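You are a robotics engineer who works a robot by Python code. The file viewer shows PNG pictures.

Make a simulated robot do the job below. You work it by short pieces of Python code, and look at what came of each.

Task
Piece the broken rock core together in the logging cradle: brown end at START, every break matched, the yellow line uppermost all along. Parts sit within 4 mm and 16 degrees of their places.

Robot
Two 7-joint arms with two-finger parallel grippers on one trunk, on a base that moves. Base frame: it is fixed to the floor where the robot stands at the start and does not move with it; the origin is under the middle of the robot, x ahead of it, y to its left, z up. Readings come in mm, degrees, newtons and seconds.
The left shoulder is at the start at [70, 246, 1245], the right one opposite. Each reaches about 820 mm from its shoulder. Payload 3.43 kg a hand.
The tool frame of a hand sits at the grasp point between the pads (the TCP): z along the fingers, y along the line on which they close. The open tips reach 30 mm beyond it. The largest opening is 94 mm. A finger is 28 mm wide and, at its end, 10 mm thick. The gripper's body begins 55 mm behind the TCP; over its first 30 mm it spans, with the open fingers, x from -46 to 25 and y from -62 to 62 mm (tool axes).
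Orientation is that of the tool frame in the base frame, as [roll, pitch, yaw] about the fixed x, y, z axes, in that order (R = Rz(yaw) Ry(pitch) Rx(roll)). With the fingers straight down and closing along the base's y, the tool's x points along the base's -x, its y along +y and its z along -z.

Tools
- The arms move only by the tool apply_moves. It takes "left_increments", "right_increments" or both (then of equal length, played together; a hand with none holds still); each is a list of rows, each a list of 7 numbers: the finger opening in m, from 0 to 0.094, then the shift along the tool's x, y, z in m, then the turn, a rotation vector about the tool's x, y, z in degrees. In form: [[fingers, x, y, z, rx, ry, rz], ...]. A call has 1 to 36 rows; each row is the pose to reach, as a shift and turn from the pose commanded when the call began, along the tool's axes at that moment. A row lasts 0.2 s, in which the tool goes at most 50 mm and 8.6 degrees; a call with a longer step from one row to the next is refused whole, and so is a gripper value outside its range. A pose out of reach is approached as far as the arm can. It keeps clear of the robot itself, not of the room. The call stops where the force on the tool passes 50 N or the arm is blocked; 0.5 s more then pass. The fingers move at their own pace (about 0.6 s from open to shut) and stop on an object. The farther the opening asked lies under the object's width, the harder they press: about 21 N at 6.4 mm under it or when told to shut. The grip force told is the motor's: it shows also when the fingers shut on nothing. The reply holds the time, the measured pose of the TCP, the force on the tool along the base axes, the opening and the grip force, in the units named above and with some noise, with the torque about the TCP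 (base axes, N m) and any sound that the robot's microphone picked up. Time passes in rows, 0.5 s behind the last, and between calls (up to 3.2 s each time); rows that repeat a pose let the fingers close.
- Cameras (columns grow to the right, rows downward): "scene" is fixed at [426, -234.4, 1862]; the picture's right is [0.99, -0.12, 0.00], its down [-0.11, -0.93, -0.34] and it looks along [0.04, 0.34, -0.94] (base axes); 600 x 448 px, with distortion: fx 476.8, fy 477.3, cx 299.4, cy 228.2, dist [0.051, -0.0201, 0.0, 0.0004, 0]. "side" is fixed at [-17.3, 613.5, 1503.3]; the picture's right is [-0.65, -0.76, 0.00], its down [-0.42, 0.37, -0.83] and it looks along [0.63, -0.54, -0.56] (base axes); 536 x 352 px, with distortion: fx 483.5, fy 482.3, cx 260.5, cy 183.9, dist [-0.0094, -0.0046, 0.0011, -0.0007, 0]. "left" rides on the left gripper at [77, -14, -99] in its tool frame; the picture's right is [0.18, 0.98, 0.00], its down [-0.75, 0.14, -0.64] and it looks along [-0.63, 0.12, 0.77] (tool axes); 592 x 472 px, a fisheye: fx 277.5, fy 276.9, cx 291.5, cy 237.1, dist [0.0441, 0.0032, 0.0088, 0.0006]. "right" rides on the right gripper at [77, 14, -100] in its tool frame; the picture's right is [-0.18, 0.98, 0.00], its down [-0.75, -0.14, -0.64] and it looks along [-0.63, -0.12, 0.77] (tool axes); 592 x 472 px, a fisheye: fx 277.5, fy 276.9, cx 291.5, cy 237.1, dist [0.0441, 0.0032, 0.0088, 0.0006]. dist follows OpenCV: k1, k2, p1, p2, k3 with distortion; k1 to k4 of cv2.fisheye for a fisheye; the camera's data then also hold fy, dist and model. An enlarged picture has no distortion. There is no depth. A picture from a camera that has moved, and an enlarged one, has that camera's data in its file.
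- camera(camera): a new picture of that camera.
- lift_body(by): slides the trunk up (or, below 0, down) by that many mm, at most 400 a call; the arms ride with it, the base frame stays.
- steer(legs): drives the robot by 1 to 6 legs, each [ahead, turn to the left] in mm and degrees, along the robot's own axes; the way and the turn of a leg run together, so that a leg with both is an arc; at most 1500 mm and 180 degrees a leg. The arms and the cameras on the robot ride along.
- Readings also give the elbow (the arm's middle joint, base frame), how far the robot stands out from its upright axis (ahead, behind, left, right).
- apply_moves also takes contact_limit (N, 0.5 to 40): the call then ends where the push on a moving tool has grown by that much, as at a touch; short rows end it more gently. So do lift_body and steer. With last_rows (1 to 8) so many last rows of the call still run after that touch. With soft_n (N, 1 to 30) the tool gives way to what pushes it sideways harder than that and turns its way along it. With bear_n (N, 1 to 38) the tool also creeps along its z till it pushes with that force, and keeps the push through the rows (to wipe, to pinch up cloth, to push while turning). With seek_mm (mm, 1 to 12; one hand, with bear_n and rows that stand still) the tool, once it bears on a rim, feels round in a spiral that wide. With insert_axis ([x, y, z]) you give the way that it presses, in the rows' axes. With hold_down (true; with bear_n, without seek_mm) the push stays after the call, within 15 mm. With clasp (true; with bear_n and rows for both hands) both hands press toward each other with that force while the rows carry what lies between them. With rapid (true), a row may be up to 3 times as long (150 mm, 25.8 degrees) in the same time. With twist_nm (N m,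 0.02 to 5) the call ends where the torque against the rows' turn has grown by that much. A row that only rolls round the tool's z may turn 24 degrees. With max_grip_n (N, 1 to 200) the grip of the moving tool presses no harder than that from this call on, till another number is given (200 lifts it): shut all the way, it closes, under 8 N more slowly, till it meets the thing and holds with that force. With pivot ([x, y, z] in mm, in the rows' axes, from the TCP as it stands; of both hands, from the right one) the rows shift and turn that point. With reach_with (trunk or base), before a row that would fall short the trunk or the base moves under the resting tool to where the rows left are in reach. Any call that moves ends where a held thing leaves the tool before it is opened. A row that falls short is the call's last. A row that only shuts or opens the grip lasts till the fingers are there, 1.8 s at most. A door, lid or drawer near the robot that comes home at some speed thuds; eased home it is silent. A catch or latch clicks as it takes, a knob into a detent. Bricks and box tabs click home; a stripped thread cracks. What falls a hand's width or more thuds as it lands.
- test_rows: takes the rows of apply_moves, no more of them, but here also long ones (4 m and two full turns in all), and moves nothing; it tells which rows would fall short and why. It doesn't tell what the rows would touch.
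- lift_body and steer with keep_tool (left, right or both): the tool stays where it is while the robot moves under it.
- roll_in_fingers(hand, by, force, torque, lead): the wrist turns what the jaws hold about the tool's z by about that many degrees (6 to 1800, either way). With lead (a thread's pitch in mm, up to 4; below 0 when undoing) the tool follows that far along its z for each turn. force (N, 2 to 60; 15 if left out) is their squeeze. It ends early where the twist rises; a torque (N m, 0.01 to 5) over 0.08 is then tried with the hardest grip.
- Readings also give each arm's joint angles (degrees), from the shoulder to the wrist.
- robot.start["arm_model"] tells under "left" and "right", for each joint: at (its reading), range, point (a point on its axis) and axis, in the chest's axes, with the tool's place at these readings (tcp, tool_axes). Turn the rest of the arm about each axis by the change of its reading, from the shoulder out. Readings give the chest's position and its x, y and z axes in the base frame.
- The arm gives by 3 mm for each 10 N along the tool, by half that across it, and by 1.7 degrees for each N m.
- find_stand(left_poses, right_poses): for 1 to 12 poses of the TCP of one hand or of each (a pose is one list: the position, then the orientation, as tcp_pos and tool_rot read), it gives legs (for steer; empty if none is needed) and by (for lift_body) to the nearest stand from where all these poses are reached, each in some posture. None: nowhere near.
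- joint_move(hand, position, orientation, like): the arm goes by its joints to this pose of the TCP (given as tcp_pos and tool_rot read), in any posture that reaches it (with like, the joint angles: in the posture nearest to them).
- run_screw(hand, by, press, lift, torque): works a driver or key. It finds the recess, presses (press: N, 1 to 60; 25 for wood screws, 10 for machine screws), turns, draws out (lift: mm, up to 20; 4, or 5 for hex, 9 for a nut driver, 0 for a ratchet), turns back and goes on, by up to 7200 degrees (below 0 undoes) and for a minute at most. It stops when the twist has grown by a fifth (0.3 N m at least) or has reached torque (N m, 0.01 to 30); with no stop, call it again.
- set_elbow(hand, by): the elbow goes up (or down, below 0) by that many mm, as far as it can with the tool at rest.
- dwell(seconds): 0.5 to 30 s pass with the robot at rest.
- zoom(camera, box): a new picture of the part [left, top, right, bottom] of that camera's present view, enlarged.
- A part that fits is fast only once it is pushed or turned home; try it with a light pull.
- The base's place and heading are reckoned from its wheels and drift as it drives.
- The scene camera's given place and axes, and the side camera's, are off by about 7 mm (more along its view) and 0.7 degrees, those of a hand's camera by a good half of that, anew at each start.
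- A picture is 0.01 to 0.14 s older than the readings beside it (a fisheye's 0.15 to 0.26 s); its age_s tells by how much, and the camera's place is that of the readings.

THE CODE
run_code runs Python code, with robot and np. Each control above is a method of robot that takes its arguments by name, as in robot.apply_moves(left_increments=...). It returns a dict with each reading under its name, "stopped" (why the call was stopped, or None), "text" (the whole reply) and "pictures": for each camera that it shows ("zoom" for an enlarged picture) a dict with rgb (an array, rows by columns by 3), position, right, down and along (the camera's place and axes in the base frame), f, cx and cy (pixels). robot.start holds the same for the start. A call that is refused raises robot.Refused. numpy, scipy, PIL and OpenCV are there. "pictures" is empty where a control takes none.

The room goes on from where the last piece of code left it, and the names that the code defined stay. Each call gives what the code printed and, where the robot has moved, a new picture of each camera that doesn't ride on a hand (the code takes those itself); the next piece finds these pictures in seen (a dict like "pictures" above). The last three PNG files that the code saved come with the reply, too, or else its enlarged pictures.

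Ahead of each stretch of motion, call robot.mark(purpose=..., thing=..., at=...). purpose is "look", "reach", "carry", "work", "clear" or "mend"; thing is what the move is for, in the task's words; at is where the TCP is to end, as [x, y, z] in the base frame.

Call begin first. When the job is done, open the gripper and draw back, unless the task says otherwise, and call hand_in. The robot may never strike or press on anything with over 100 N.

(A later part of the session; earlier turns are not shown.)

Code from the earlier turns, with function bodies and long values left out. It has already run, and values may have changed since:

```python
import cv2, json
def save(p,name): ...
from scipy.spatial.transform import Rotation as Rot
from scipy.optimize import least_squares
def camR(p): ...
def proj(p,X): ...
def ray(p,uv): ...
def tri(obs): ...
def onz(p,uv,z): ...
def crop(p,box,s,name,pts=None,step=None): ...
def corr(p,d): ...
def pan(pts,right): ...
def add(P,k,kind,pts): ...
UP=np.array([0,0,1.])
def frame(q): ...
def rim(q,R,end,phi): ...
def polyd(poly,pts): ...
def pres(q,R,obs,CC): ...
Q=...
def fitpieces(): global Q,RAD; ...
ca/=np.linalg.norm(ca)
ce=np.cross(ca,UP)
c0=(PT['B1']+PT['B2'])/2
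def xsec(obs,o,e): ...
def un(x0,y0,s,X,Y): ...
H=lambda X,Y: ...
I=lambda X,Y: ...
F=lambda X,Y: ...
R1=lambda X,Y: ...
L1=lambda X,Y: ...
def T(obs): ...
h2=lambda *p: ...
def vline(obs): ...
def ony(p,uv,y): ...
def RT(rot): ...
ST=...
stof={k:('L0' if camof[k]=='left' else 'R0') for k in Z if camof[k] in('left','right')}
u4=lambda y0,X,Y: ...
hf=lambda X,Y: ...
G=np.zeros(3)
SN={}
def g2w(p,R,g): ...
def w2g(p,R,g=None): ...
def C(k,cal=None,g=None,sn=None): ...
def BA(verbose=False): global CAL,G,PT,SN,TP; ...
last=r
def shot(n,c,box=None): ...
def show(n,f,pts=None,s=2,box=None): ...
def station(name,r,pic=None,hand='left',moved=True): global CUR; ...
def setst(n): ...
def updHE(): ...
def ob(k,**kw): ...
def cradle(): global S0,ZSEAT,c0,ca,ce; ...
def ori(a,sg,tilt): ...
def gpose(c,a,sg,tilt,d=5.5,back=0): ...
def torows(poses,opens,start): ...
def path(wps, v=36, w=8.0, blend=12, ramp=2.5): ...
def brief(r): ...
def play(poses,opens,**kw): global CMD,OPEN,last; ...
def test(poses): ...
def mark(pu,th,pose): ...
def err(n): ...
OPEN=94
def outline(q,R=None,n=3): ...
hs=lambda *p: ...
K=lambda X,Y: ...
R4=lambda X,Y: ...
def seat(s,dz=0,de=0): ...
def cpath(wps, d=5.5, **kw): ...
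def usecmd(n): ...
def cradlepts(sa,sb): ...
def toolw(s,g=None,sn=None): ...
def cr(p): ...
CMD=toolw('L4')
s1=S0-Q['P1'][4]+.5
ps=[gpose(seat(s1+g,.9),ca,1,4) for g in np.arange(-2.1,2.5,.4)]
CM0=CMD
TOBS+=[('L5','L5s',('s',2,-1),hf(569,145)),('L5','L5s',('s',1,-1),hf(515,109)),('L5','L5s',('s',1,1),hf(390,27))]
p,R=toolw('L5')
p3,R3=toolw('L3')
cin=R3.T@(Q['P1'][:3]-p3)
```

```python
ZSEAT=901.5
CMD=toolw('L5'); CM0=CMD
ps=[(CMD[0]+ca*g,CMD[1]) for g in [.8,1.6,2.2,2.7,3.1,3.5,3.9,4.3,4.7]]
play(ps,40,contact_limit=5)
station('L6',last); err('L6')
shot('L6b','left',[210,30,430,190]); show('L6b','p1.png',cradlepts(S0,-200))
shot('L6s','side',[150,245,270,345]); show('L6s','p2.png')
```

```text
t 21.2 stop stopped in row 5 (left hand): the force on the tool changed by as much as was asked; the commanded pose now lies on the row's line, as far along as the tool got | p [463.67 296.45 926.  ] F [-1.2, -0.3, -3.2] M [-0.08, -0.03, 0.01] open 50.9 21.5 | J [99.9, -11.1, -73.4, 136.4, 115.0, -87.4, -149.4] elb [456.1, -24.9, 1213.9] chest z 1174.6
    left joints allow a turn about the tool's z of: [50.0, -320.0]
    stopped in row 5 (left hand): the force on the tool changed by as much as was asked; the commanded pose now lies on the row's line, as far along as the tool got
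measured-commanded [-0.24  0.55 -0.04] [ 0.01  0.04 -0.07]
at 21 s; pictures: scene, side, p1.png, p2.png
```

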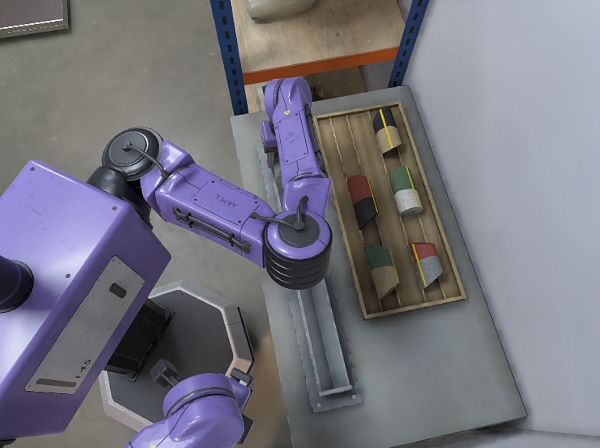

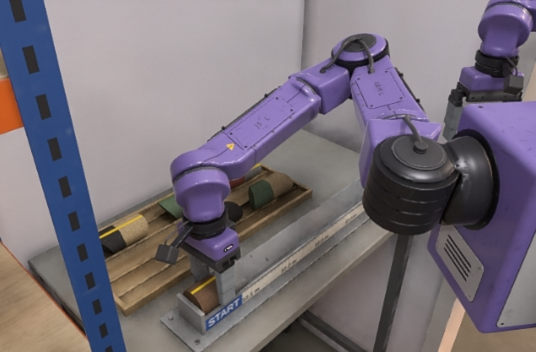

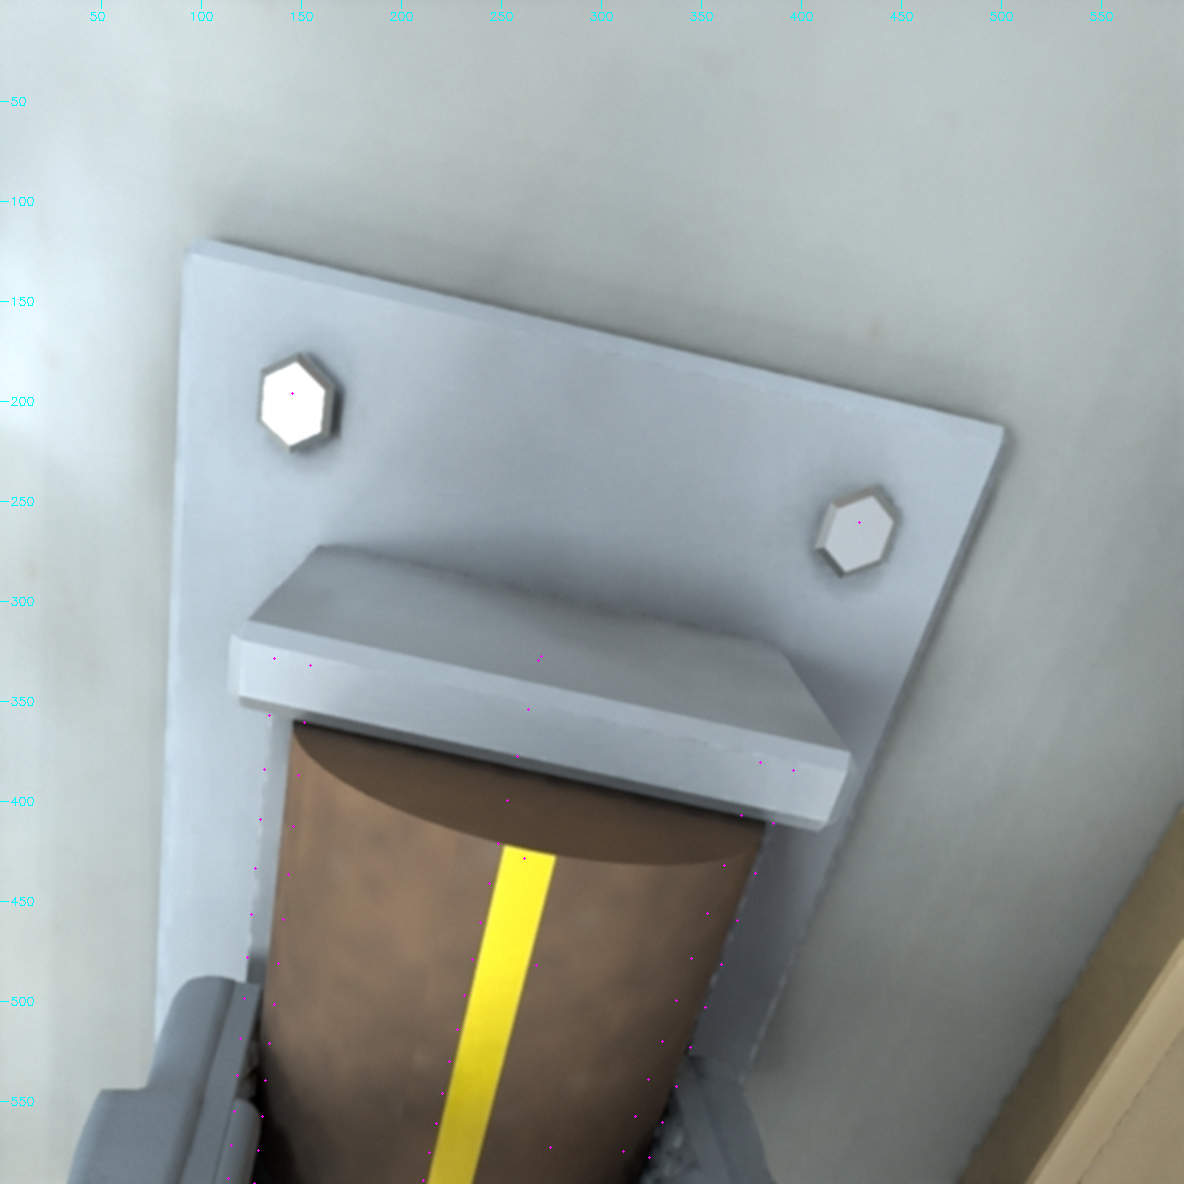

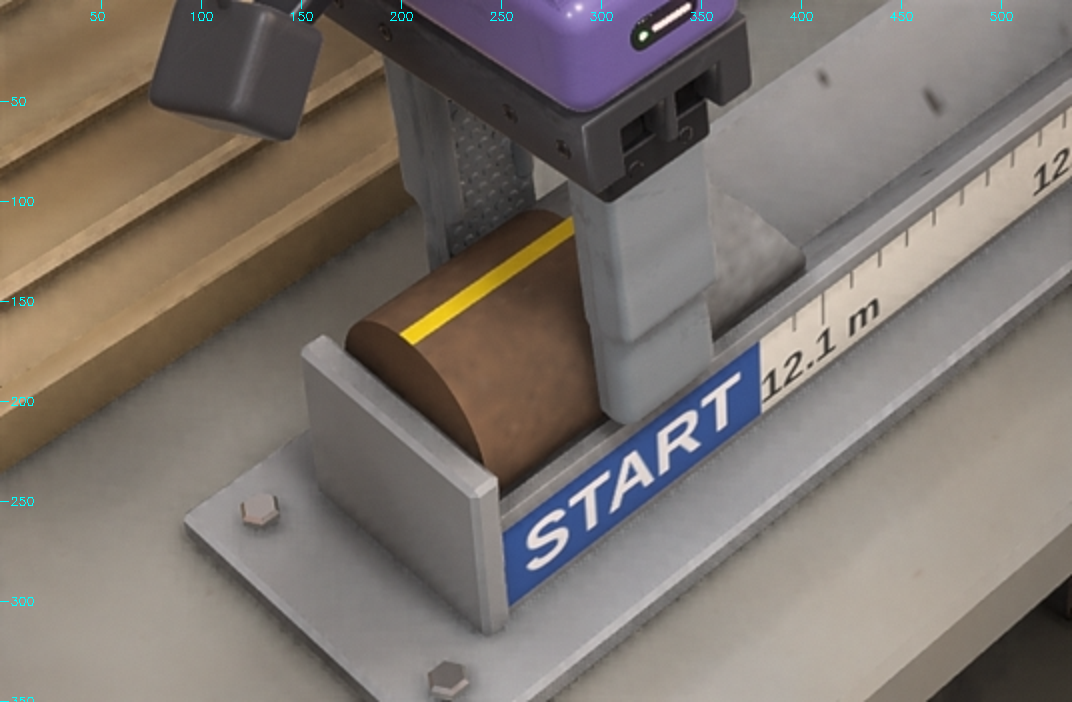

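```python
CMD=(CM0[0]+ca*1.6,CM0[1])
dn=(CMD[0]-UP*.8-ce*.4,CMD[1])
mark('clear','brown-grey core piece',dn)
play([dn,dn,dn],[40,40,64])
ta,te=frame([0,0,0,4.74])
c=Q['P2'][:3]
ps=path([CMD,(CMD[0]-CMD[1][:,2]*70,CMD[1]),gpose(c,ta,1,-25,back=95),gpose(c,ta,1,-25,back=42)],v=42,blend=25)
test(ps)
mark('reach','grey-red core piece',gpose(c,ta,1,-25))
play(ps,60)
station('L7',last); err('L7'); usecmd('L7')
def placed(P,s,roll=0,flip=False):
    q=Q[P].copy(); t=np.radians(q[5]); 
    def rot(g,t): return np.array([g[0]*np.cos(t)-g[1]*np.sin(t),g[0]*np.sin(t)+g[1]*np.cos(t)])
    A=rot(q[6:8],t); B=rot(q[8:10],t)
    if flip: A,B=B*[1,-1],A*[1,-1]
    t=-np.radians(roll)
    return np.r_[seat(s),np.degrees(np.arctan2(-ca[0],ca[1])),q[4],roll,rot(A,t),rot(B,t)]
PL={'P1':placed('P1',-69.6)}
shot('L7a','left',[220,80,380,250]); show('L7a','p0.png',np.r_[outline(Q['P2']),outline(Q['P6'])])
shot('c1','scene',[235,125,335,200]); show('c1','p1.png',outline(PL['P1']))
shot('c1s','side',[150,245,270,345]); show('c1s','p2.png',outline(PL['P1']))
```

```text
t 22.1 stop None | p [463.27 297.15 923.5 ] F [-0.1, 0.6, -0.4] M [0.0, 0.02, -0.01] open 63.7 0.1 | J [99.7, -10.9, -73.0, 136.4, 115.3, -87.2, -149.7] elb [456.6, -26.0, 1212.4] chest z 1174.6
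    left_mean force: [0.09, 0.2, -0.11]
    right_mean force: [0.23, 0.06, -0.13]
    left joints allow a turn about the tool's z of: [50.0, -320.0]
14 rows: every row is in reach
t 26.6 stop None | p [709.31  26.26 942.  ] F [0.2, 0.1, 0.4] M [0.0, 0.01, -0.02] open 59.9 0.2 | J [134.3, -10.4, -23.7, 105.5, 50.8, -17.5, -96.5] elb [396.8, -3.9, 1353.9] chest z 1174.8
    left joints allow a turn about the tool's z of: [180.0, -80.0]
measured-commanded [-0.27  0.19 -0.91] [-0.19  0.01  0.04]
at 27 s; pictures: scene, side, p0.png, p1.png, p2.png
```

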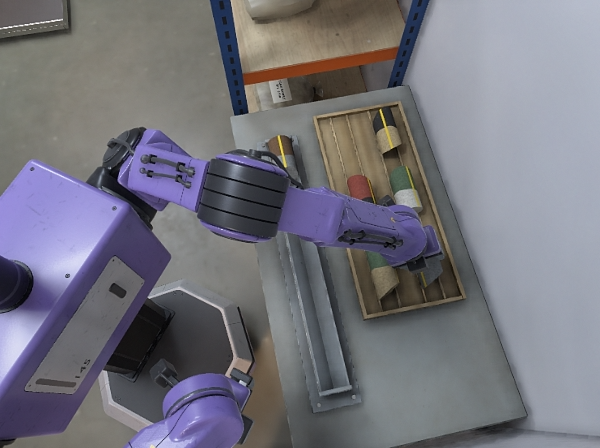

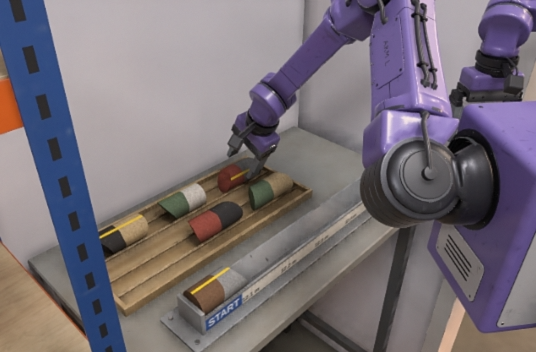

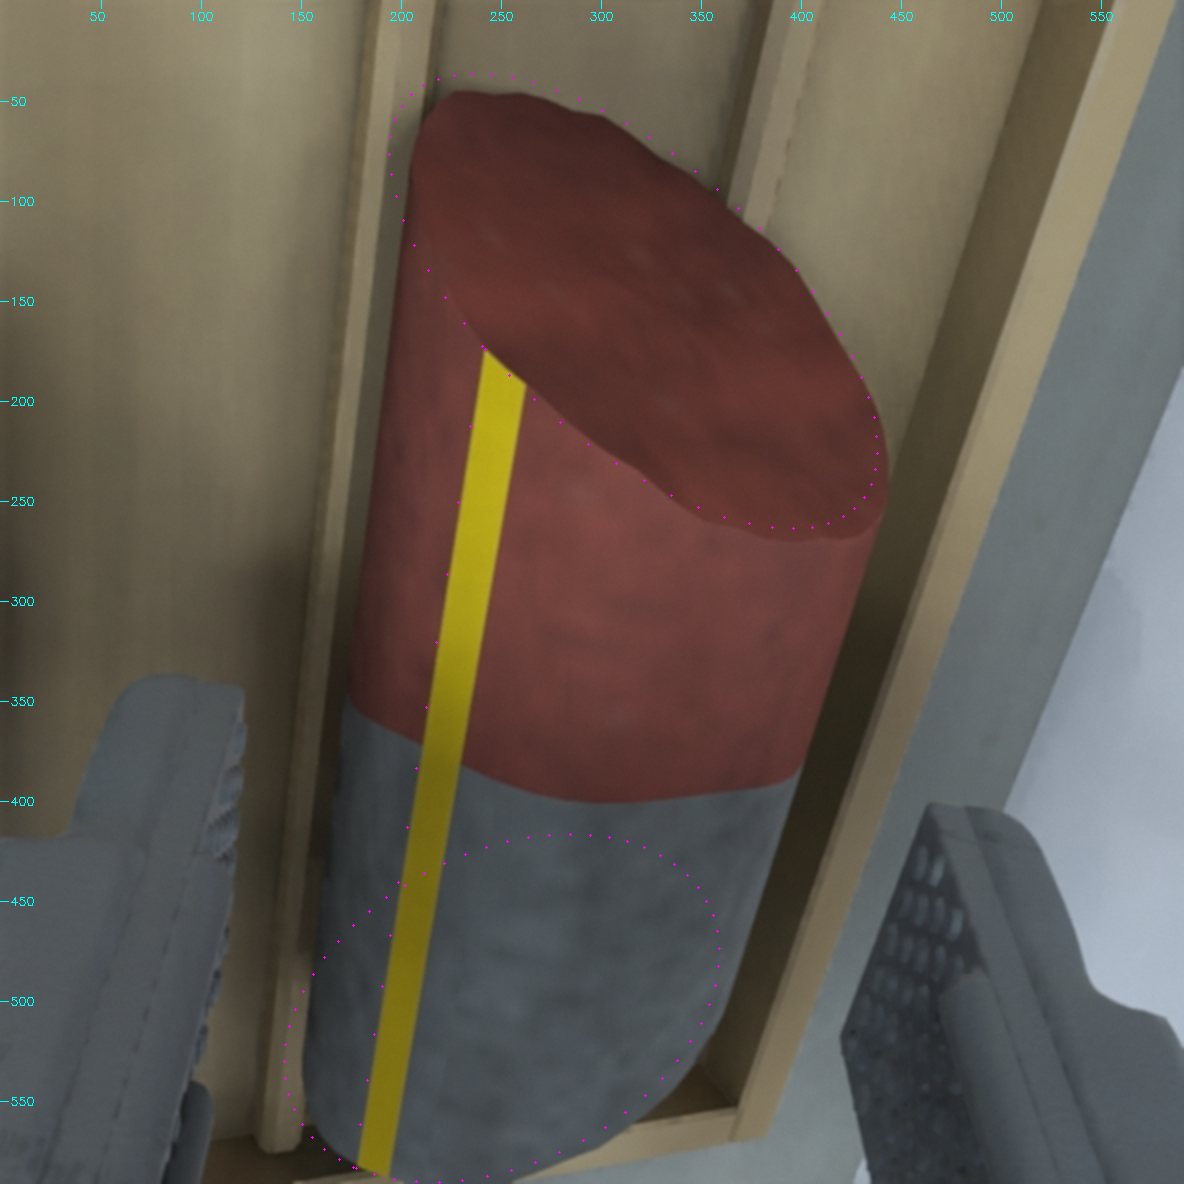

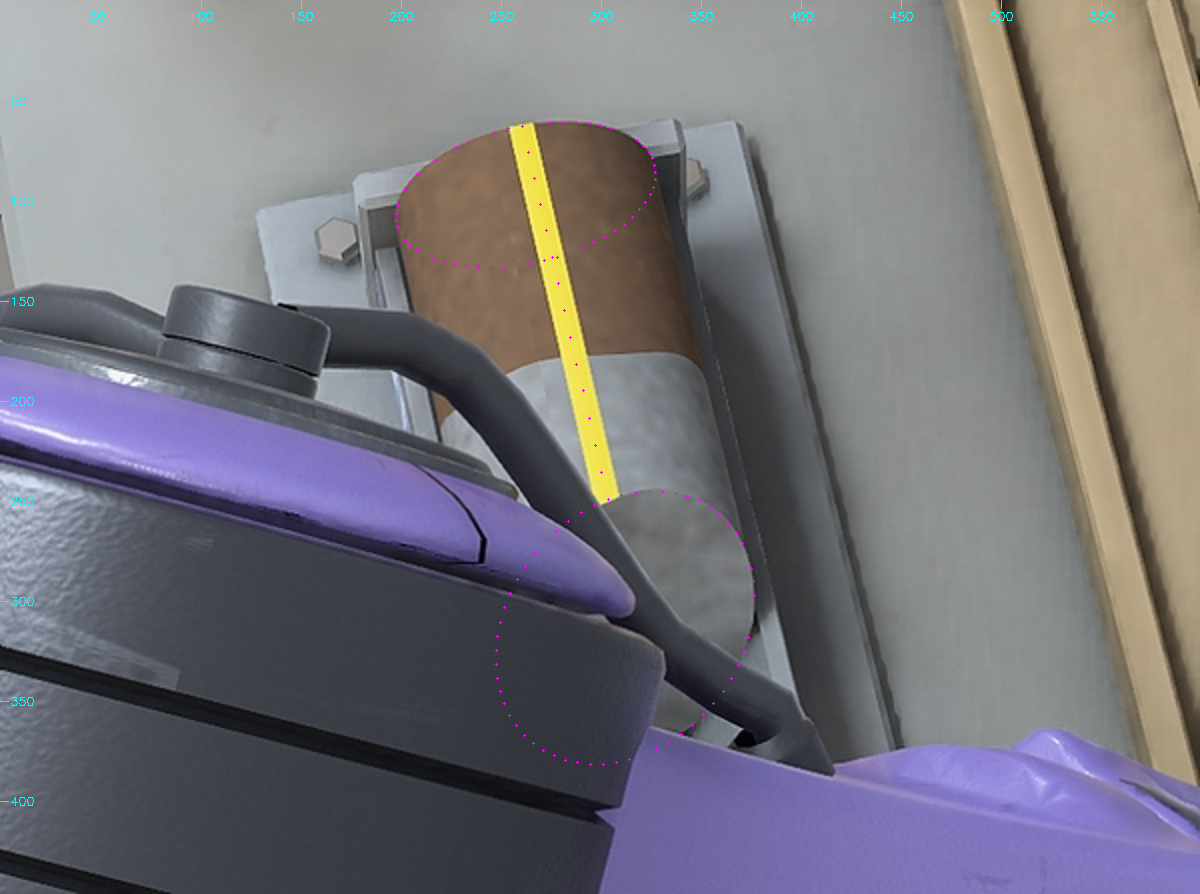

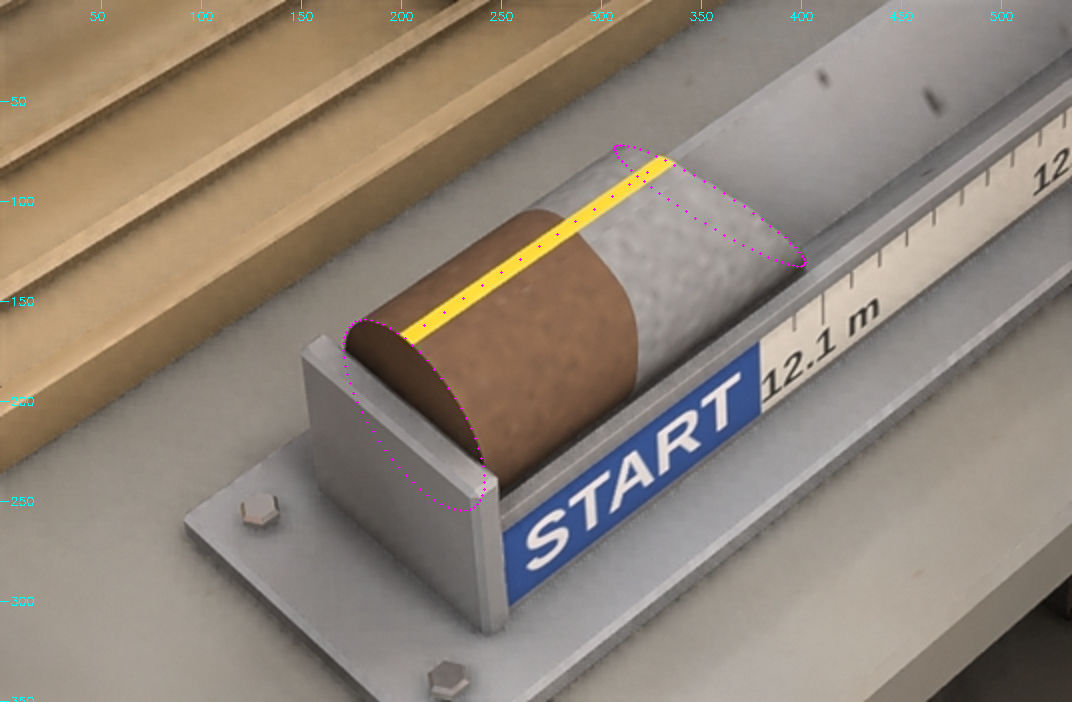

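```python
def refine(st,items,pts=()):
    # items: [(q,[(key,kind,pts)])]; fit the true tool pose at this station to known things
    def res(x):
        sn={st:np.r_[x[:3]/2,x[3:]/2.5]}; out=list(x/[1.5,1.5,1.0,.2,.2,.2])
        for q,obs in items:
            obs=[(k,kind,np.array(p,float)) for k,kind,p in obs]
            out+=pres(q,RAD,obs,{k:C(k,sn=sn) for k,_,_ in obs})
        for k,e,z,uv in pts:
            p=C(k,sn=sn); n=np.cross(ray(p,uv),ca); n/=np.linalg.norm(n,axis=1)[:,None]; out+=list(n@(c0+ce*e+UP*z-p['position'])/.3)
        return np.array(out)
    s=least_squares(res,np.zeros(6),loss='soft_l1'); x=s.x; SN[st]=np.r_[x[:3]/2,x[3:]/2.5]
    print('tool correction',x,'rms',np.sqrt(np.mean(s.fun**2))); return toolw(st)
o=[('L7a','A',hs((415,140),(455,92),(525,93),(605,117),(700,181),(790,260),(865,380),(888,480),(860,537),(790,541),(705,520),(620,460),(440,280))),
('L7a','sil',hs((402,240),(347,700),(303,1040),(872,545),(801,770),(728,1000))),('L7a','yA',hs((505,367))),('L7a','yB',hs((373,1172)))]
CMD=refine('L7',[(Q['P2'],o)])
c=Q['P2'][:3]
test([gpose(c,ta,1,-25),gpose(c+UP*3,ta,1,9)])
```

```text
tool correction [-2.29  1.11 -0.33  0.   -0.   -0.05] rms 0.5626542374908678
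2 rows: every row is in reach
at 27 s; pictures: scene, side
```

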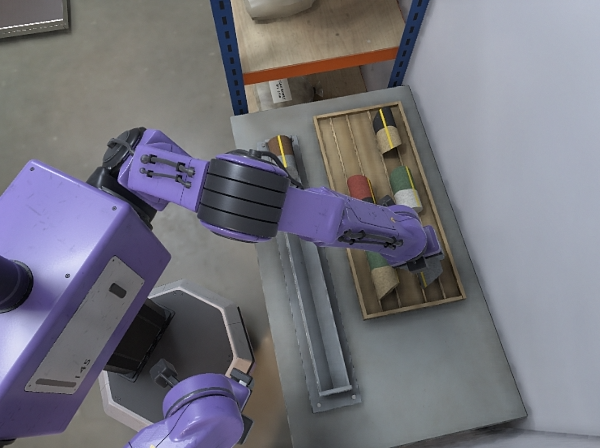

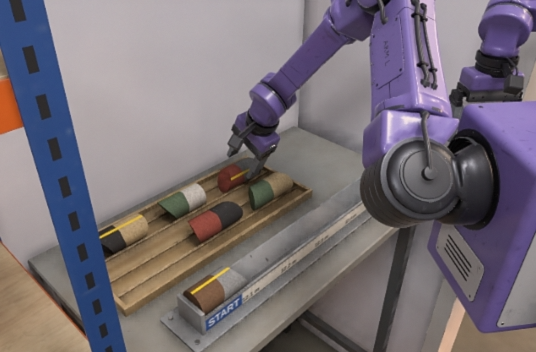

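```python
def grasp(P,name,sg,tilt):
    gp=gpose(Q[P][:3],ta,sg,tilt); mark('reach',name,gp)
    ps=path([CMD,gp],v=16); ok=play(ps+[gp]*2,[60]*(len(ps)+1)+[40])
    return ok and 49<last['left_opening']<53 and np.linalg.norm(last['left_contact_force'])<12
def rollit(P,name,sg,t0,t1):
    c=Q[P][:3]; mark('work',name,gpose(c,ta,sg,t1)); s=np.sign(t1-t0)
    n=int(np.ceil(abs(t1-t0)/6.5))+1; u=np.arange(1,n+1)/n; u=.55*u+.45*(1-np.cos(np.pi*u))/2
    ps=[gpose(c+UP*3,ta,sg,t0)]+[gpose(c+UP*(4.5 if x<1 else 3),ta,sg,t0+(t1-t0)*x) for x in u]+[gpose(c+UP*.8,ta,sg,t1)]+[gpose(c,ta,sg,t1)]*2
    return play(ps,40)
def rolled(q,d):
    q=q.copy(); t=-np.radians(d); Rm=np.array([[np.cos(t),-np.sin(t)],[np.sin(t),np.cos(t)]]); q[5]+=d; q[6:8]=Rm@q[6:8]; q[8:10]=Rm@q[8:10]; return q
def regrip(P,name,sg,t0,t1):
    c=Q[P][:3]; gp=gpose(c,ta,sg,t1); mark('reach',name,gp)
    n=int(np.ceil(abs(t1-t0)/7.))+1; u=np.arange(1,n+1)/n; u=.55*u+.45*(1-np.cos(np.pi*u))/2
    ps=[CMD]+[gpose(c,ta,sg,t0+(t1-t0)*x) for x in u]+[gp,gp]
    ok=play(ps,[60]*(len(ps)-1)+[40]); return ok and 49<last['left_opening']<53
Q0={P:Q[P].copy() for P in Q}
nm='grey-red core piece'
if grasp('P2',nm,1,-25) and rollit('P2',nm,1,-25,9):
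    Q['P2']=rolled(Q['P2'],34)
station('L8',last); err('L8'); usecmd('L8')
shot('L8a','left',[215,60,395,270]); show('L8a','p0.png',outline(Q['P2']))
```

```text
t 28.6 stop None | p [729.41  26.33 903.9 ] F [1.2, -0.6, 0.5] M [0.04, 0.01, -0.05] open 50.9 21.8 | J [127.0, -6.7, -23.2, 98.9, 49.7, -14.9, -97.1] elb [425.8, 0.3, 1328.6] chest z 1174.8
    left_mean force: [-0.13, -0.31, 0.07]
    right_mean force: [-0.11, -0.09, 0.16]
    left joints allow a turn about the tool's z of: [180.0, -260.0]
t 31.0 stop None | p [744.39  27.86 906.4 ] F [-0.4, -0.2, -3.1] M [-0.01, -0.05, -0.01] open 51.4 20.8 | J [113.0, 5.4, -27.5, 62.9, 50.7, -76.2, -64.5] elb [484.5, 42.2, 1262.4] chest z 1174.7
    left joints allow a turn about the tool's z of: [150.0, -240.0]
measured-commanded [ 2.97 -1.78 -0.23] [-0.29  0.09 -0.01]
at 31 s; pictures: scene, side, p0.png
```

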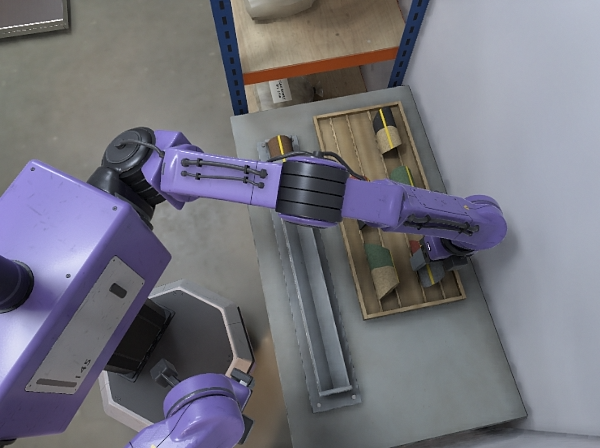

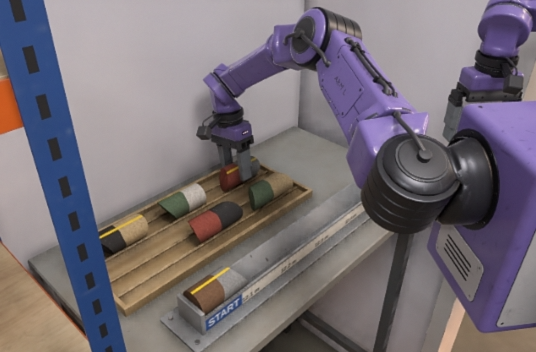

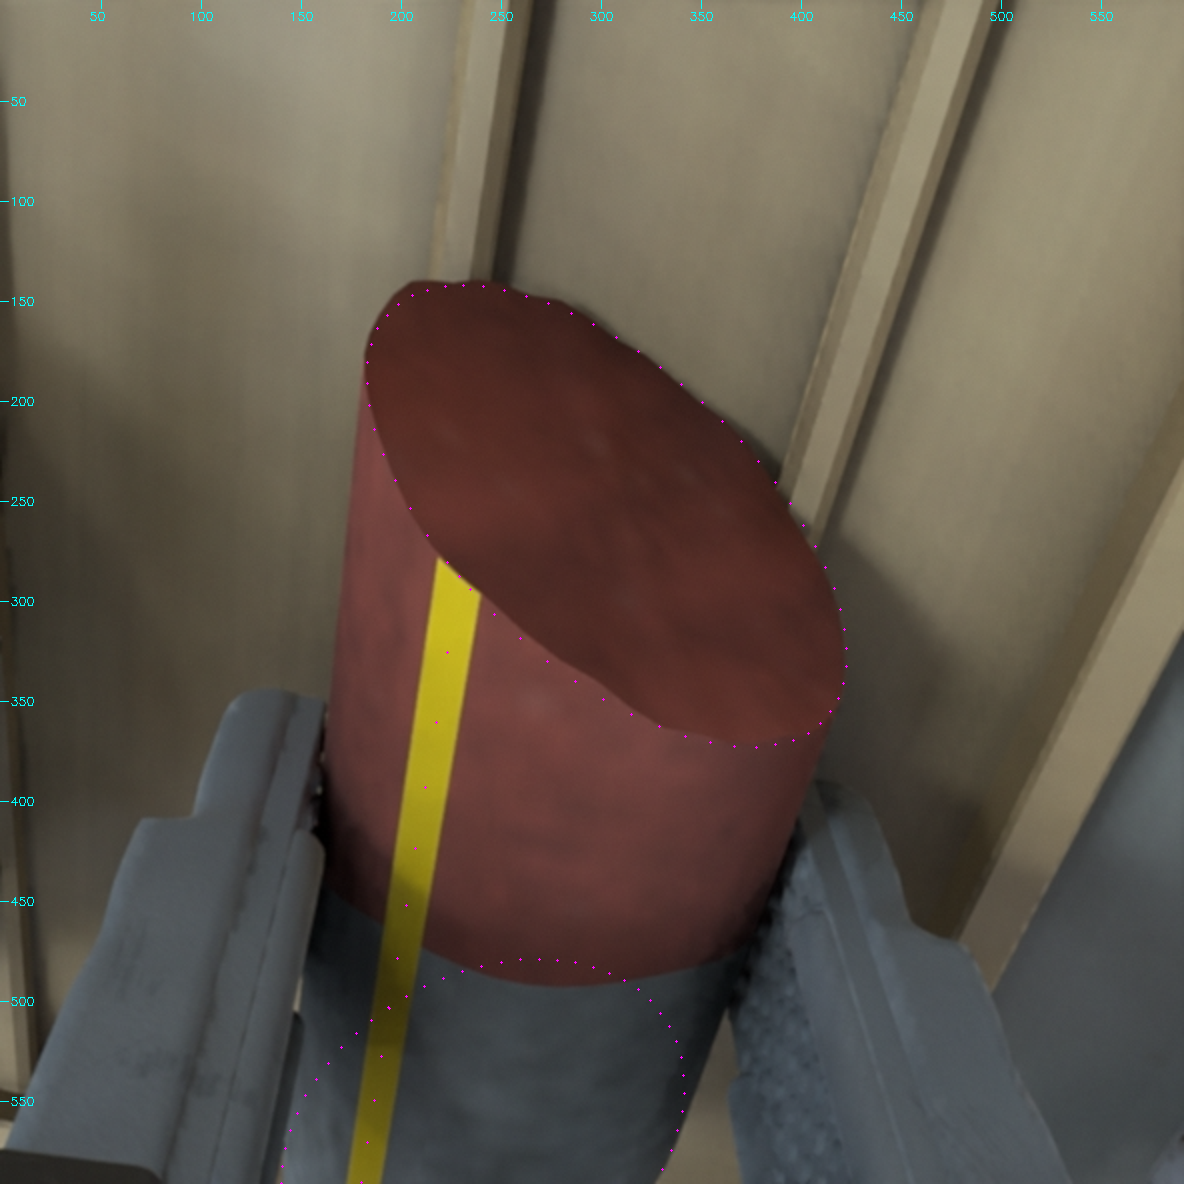

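```python
ok=regrip('P2',nm,1,9,-25)
station('L9',last); err('L9'); usecmd('L9')
shot('L9a','left',[215,60,395,270]); show('L9a','p0.png',outline(Q['P2']))
shot('L9s','side',[195,140,285,205]); show('L9s','p1.png',outline(Q['P2']))
```

```text
t 33.7 stop None | p [729.11  26.23 905.3 ] F [0.5, -0.5, -0.4] M [-0.03, -0.04, 0.04] open 51.3 21.2 | J [126.9, -7.2, -23.5, 98.9, 49.4, -15.1, -96.3] elb [424.4, -1.8, 1326.8] chest z 1174.6
    left_mean force: [-0.32, -0.04, -0.07]
    right_mean force: [-0.18, 0.29, -0.31]
    left joints allow a turn about the tool's z of: [180.0, -250.0]
measured-commanded [ 2.23 -2.49 -0.47] [ 0.14 -0.09  0.06]
at 34 s; pictures: scene, side, p0.png, p1.png
```

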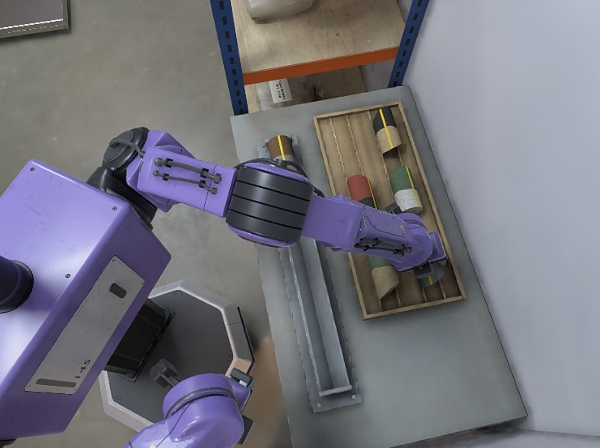

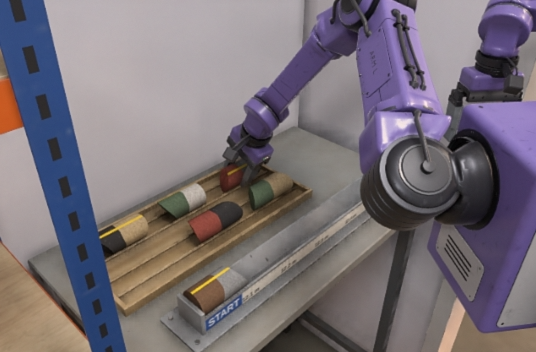

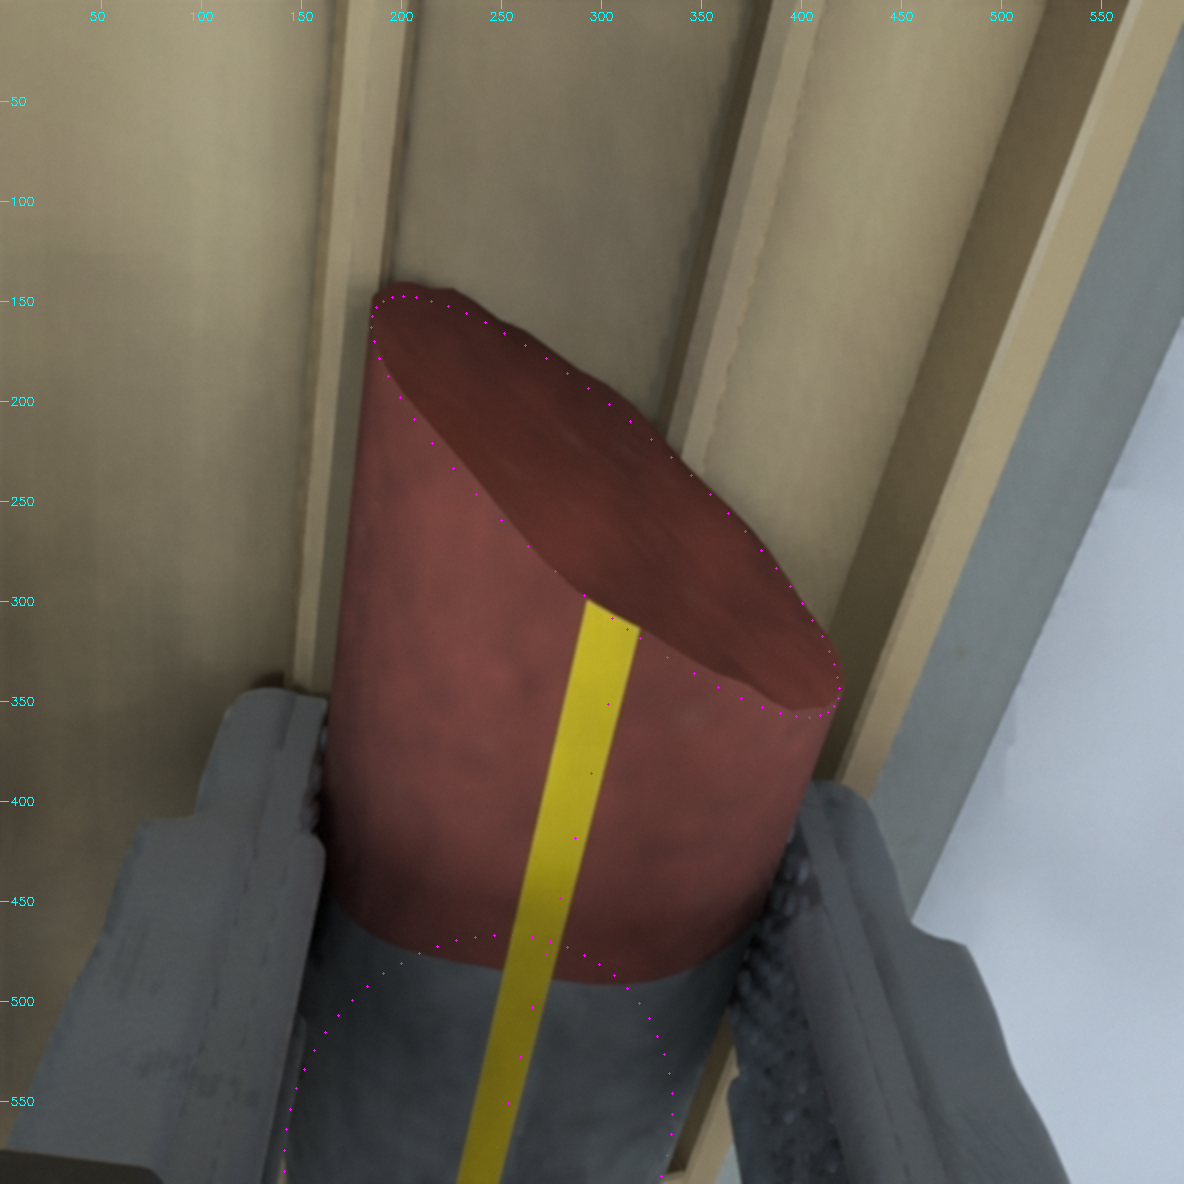

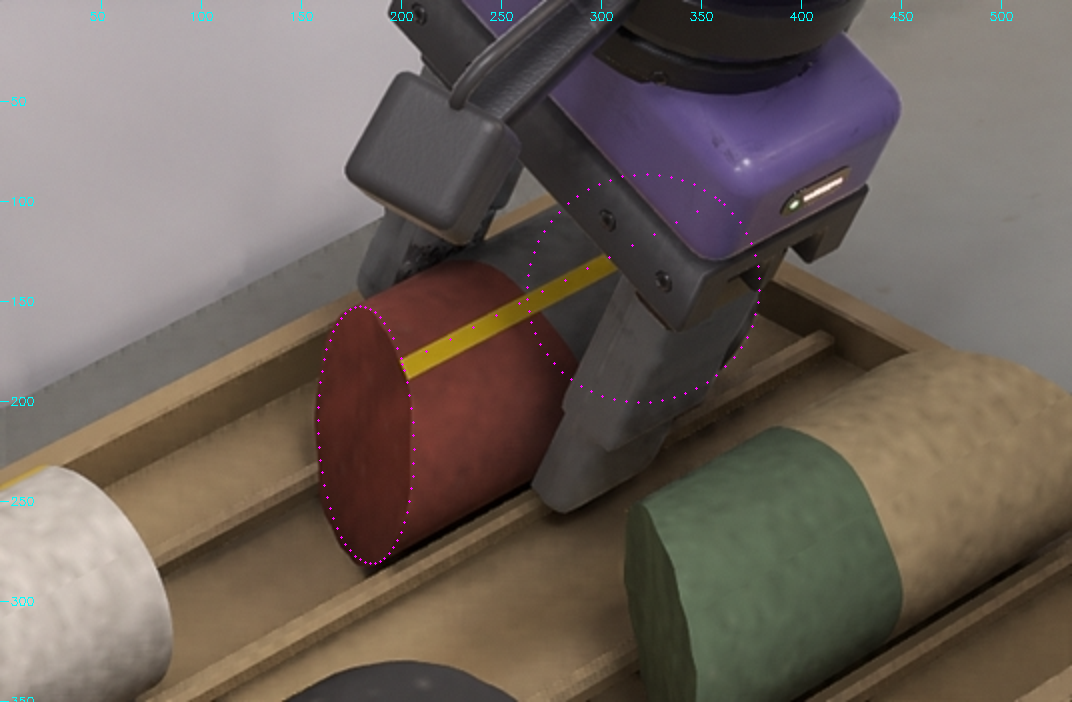

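```python
def ymask(p):
    hsv=cv2.cvtColor(np.asarray(p['rgb']).astype(np.uint8),cv2.COLOR_RGB2HSV)
    return (hsv[...,0]>=21)&(hsv[...,0]<=33)&(hsv[...,1]>150)&(hsv[...,2]>90)
def yangle(k,c,a,up,L):
    p=C(k); v,u=np.nonzero(ymask(p)); 
    if len(u)<5: return None
    d=ray(p,np.c_[u,v]); e=np.cross(a,up); o=p['position']-c
    o2=np.array([o@e,o@up]); d2=np.c_[d@e,d@up]; A=(d2**2).sum(1); B=d2@o2; D=B*B-A*(o2@o2-RAD**2); ok=D>0
    t=(-B[ok]-np.sqrt(D[ok]))/A[ok]; X=o+d[ok]*t[:,None]; s=X@a; an=np.degrees(np.arctan2(X@e,X@up)); m=(np.abs(s)<L)
    if m.sum()<5: return None
    m&=np.abs(an-np.median(an[m]))<12
    return round(float(an[m].mean()),1)
def inhand(k):
    p,R=toolw(stof[k]); return yangle(k,p+R[:,2]*24.5,R[:,0],-R[:,2],30)
print('P1',inhand('L4a'),'P2',inhand('L9a'))
tl=inhand('L9a')-inhand('L4a')-4.3; print(tl)
def yawed(deg,tilt=0): return Rot.from_euler('z',deg,degrees=True).as_matrix()@ori(ta,1,tilt)
c=Q['P2'][:3]; s2=-69.6-Q['P1'][4]-Q['P2'][4]-.5
top=seat(s2-9,50); a0=c+UP*62-te*8
ps=cpath([(c+UP*40,ori(ta,1,-22)),(a0,yawed(8,-19)),((a0+top)/2+UP*14,yawed(92,-7)),(top,Rot.from_euler('z',-3,degrees=True).as_matrix()@ori(ca,-1,tl)),(seat(s2-6,12),ori(ca,-1,tl))],v=30,w=8.4,ramp=2)
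test(ps)
mark('carry',nm,gpose(seat(s2),ca,-1,tl))
play(ps,40)
station('L10',last); err('L10'); usecmd('L10')
q=placed('P2',s2-6,flip=True); q[2]+=12
shot('L10a','left',[215,60,395,270]); show('L10a','p0.png',np.r_[cradlepts(-100,-330),outline(q)]); print(inhand('L10a'))
def around(c,X,w,h):
    u,v=proj(C('S0' if c=='scene' else 'D0'),X)[0]; return [u-w/2,v-h/2,u+w/2,v+h/2]
shot('L10s','side',around('side',seat(s2+25,10),100,68)); show('L10s','p1.png',np.r_[outline(q),outline(PL['P1'])])
```

```text
P1 -4.3 P2 -4.7
-4.7
26 rows: left hand would fall short: row 23, 24, 25, 26 (row 23: joint 4 at its end (1 is at the shoulder); short by 14.0 mm and 7.0 degrees; the last pose is in reach with the trunk moved by -200.0 mm; with reach_with the robot looks for a place from which the rows are in reach)
t 38.7 stop None | p [494.24 184.21 976.4 ] F [0.3, 0.0, -4.1] M [0.01, -0.02, -0.02] open 51.1 21.1 | J [153.9, -14.4, -43.4, 143.6, 64.1, -40.5, 37.5] elb [323.5, 35.4, 1422.7] chest z 1175.0
    left hand out of reach, approached as far as the arm can: row 23 (row 23: joint 4 at its end (1 is at the shoulder); short by 14.0 mm and 7.0 degrees)
    left joints allow a turn about the tool's z of: [240.0, -30.0]
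measured-commanded [ 26.78 -17.22  39.09] [  1.07   1.92 -16.97]
-4.8
at 39 s; pictures: scene, side, p0.png, p1.png
```

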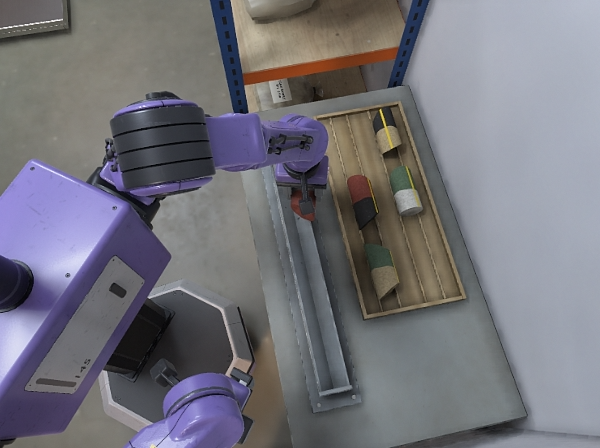

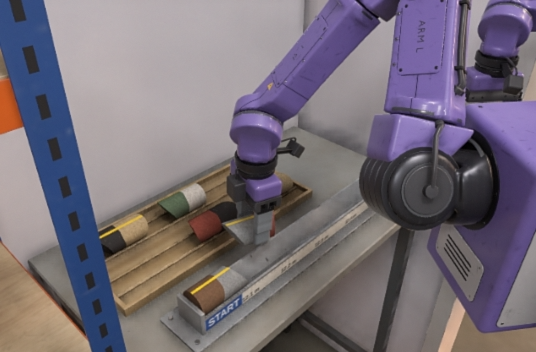

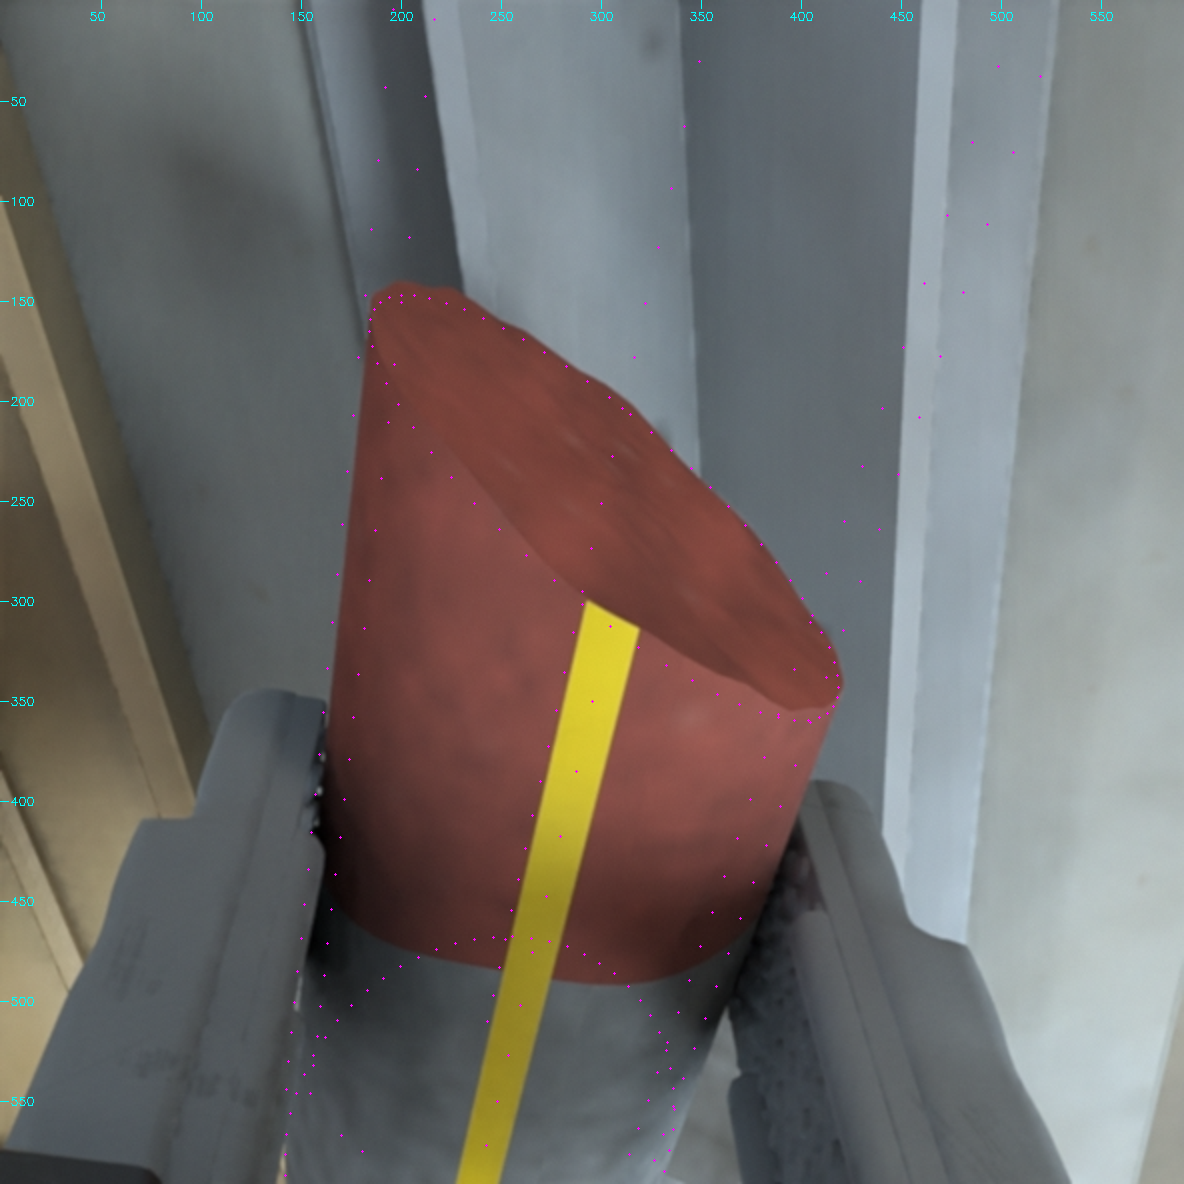

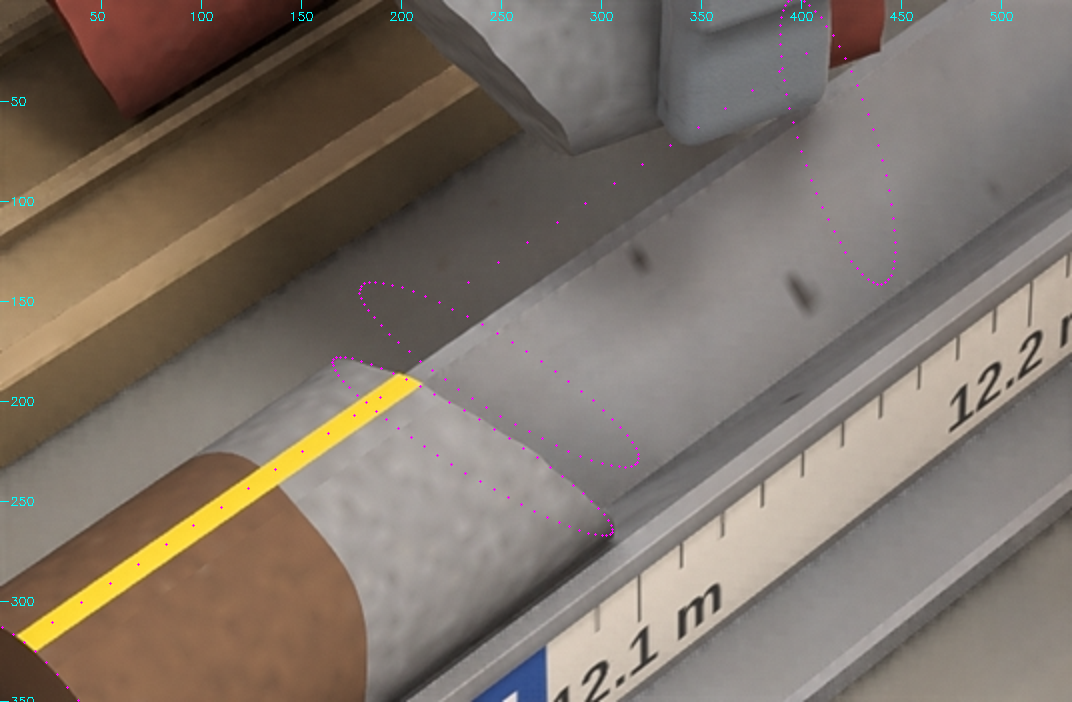

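```python
print(robot.test_rows(left_increments=[[.04,0,0,0,0,0,0]])['text'])
mark('carry',nm,gpose(seat(s2),ca,-1,tl))
last=robot.lift_body(by=80,keep_tool='left'); brief(last)
station('L11',last)
pa,Ra=toolw('L11'); pb,Rb=g2w(np.array(last['left_tcp_pos']),RT(last['left_tool_rot']),G)
CMD=((pa+pb)/2,Rot.from_matrix([Ra,Rb]).mean().as_matrix())
def test(poses):
    t=robot.test_rows(left_increments=torows(poses,[OPEN]*len(poses),CMD))['text']; print(len(poses),'rows:',t); return t.startswith('every row')
ps=cpath([(seat(s2-10,32,5),ori(ca,-1,-2)),(seat(s2-6,12),ori(ca,-1,tl))],v=20,ramp=2)
test(ps)
```

```text
every row is in reach
t 40.6 stop None | p [493.64 183.81 977.7 ] F [0.7, -0.8, -3.6] M [0.02, 0.03, 0.01] open 51.1 20.8 | J [146.9, 4.8, -35.6, 141.0, 74.1, -18.0, 15.1] elb [401.4, 92.5, 1478.6] chest z 1255.3
6 rows: every row is in reach
at 41 s; pictures: scene, side
```

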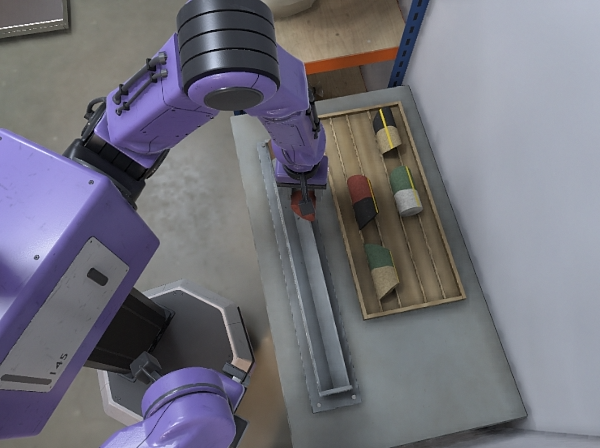

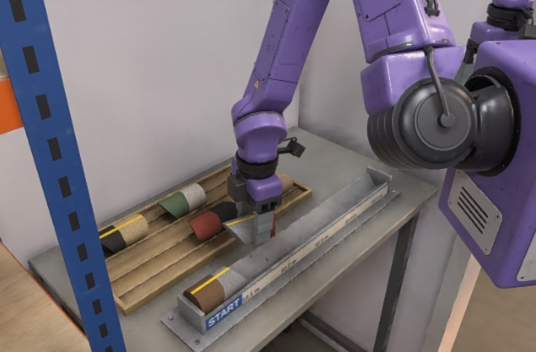

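```python
play(ps,40)
station('L12',last); err('L12'); usecmd('L12')
shot('L12a','left',[215,60,395,270]); show('L12a','p0.png',np.r_[cradlepts(-100,-330),outline(q)]); print(inhand('L12a'))
shot('L12s','side',around('side',seat(s2+25,10),100,68)); show('L12s','p1.png',np.r_[outline(q),outline(PL['P1'])])
shot('L12c','scene',around('scene',seat(s2-20,10),100,75)); show('L12c','p2.png',np.r_[outline(q),outline(PL['P1'])])
```

```text
t 43.3 stop None | p [468.07 204.19 938.1 ] F [-0.7, -0.6, -3.4] M [0.0, 0.03, 0.04] open 51.1 21.3 | J [166.1, 42.1, -42.7, 142.7, 60.2, 21.6, 1.7] elb [404.0, 290.3, 1445.7] chest z 1255.0
    left joints allow a turn about the tool's z of: [330.0, -170.0]
measured-commanded [ 0.36  2.08 -1.18] [-0.09  0.06 -0.17]
-4.8
at 43 s; pictures: scene, side, p0.png, p1.png, p2.png
```

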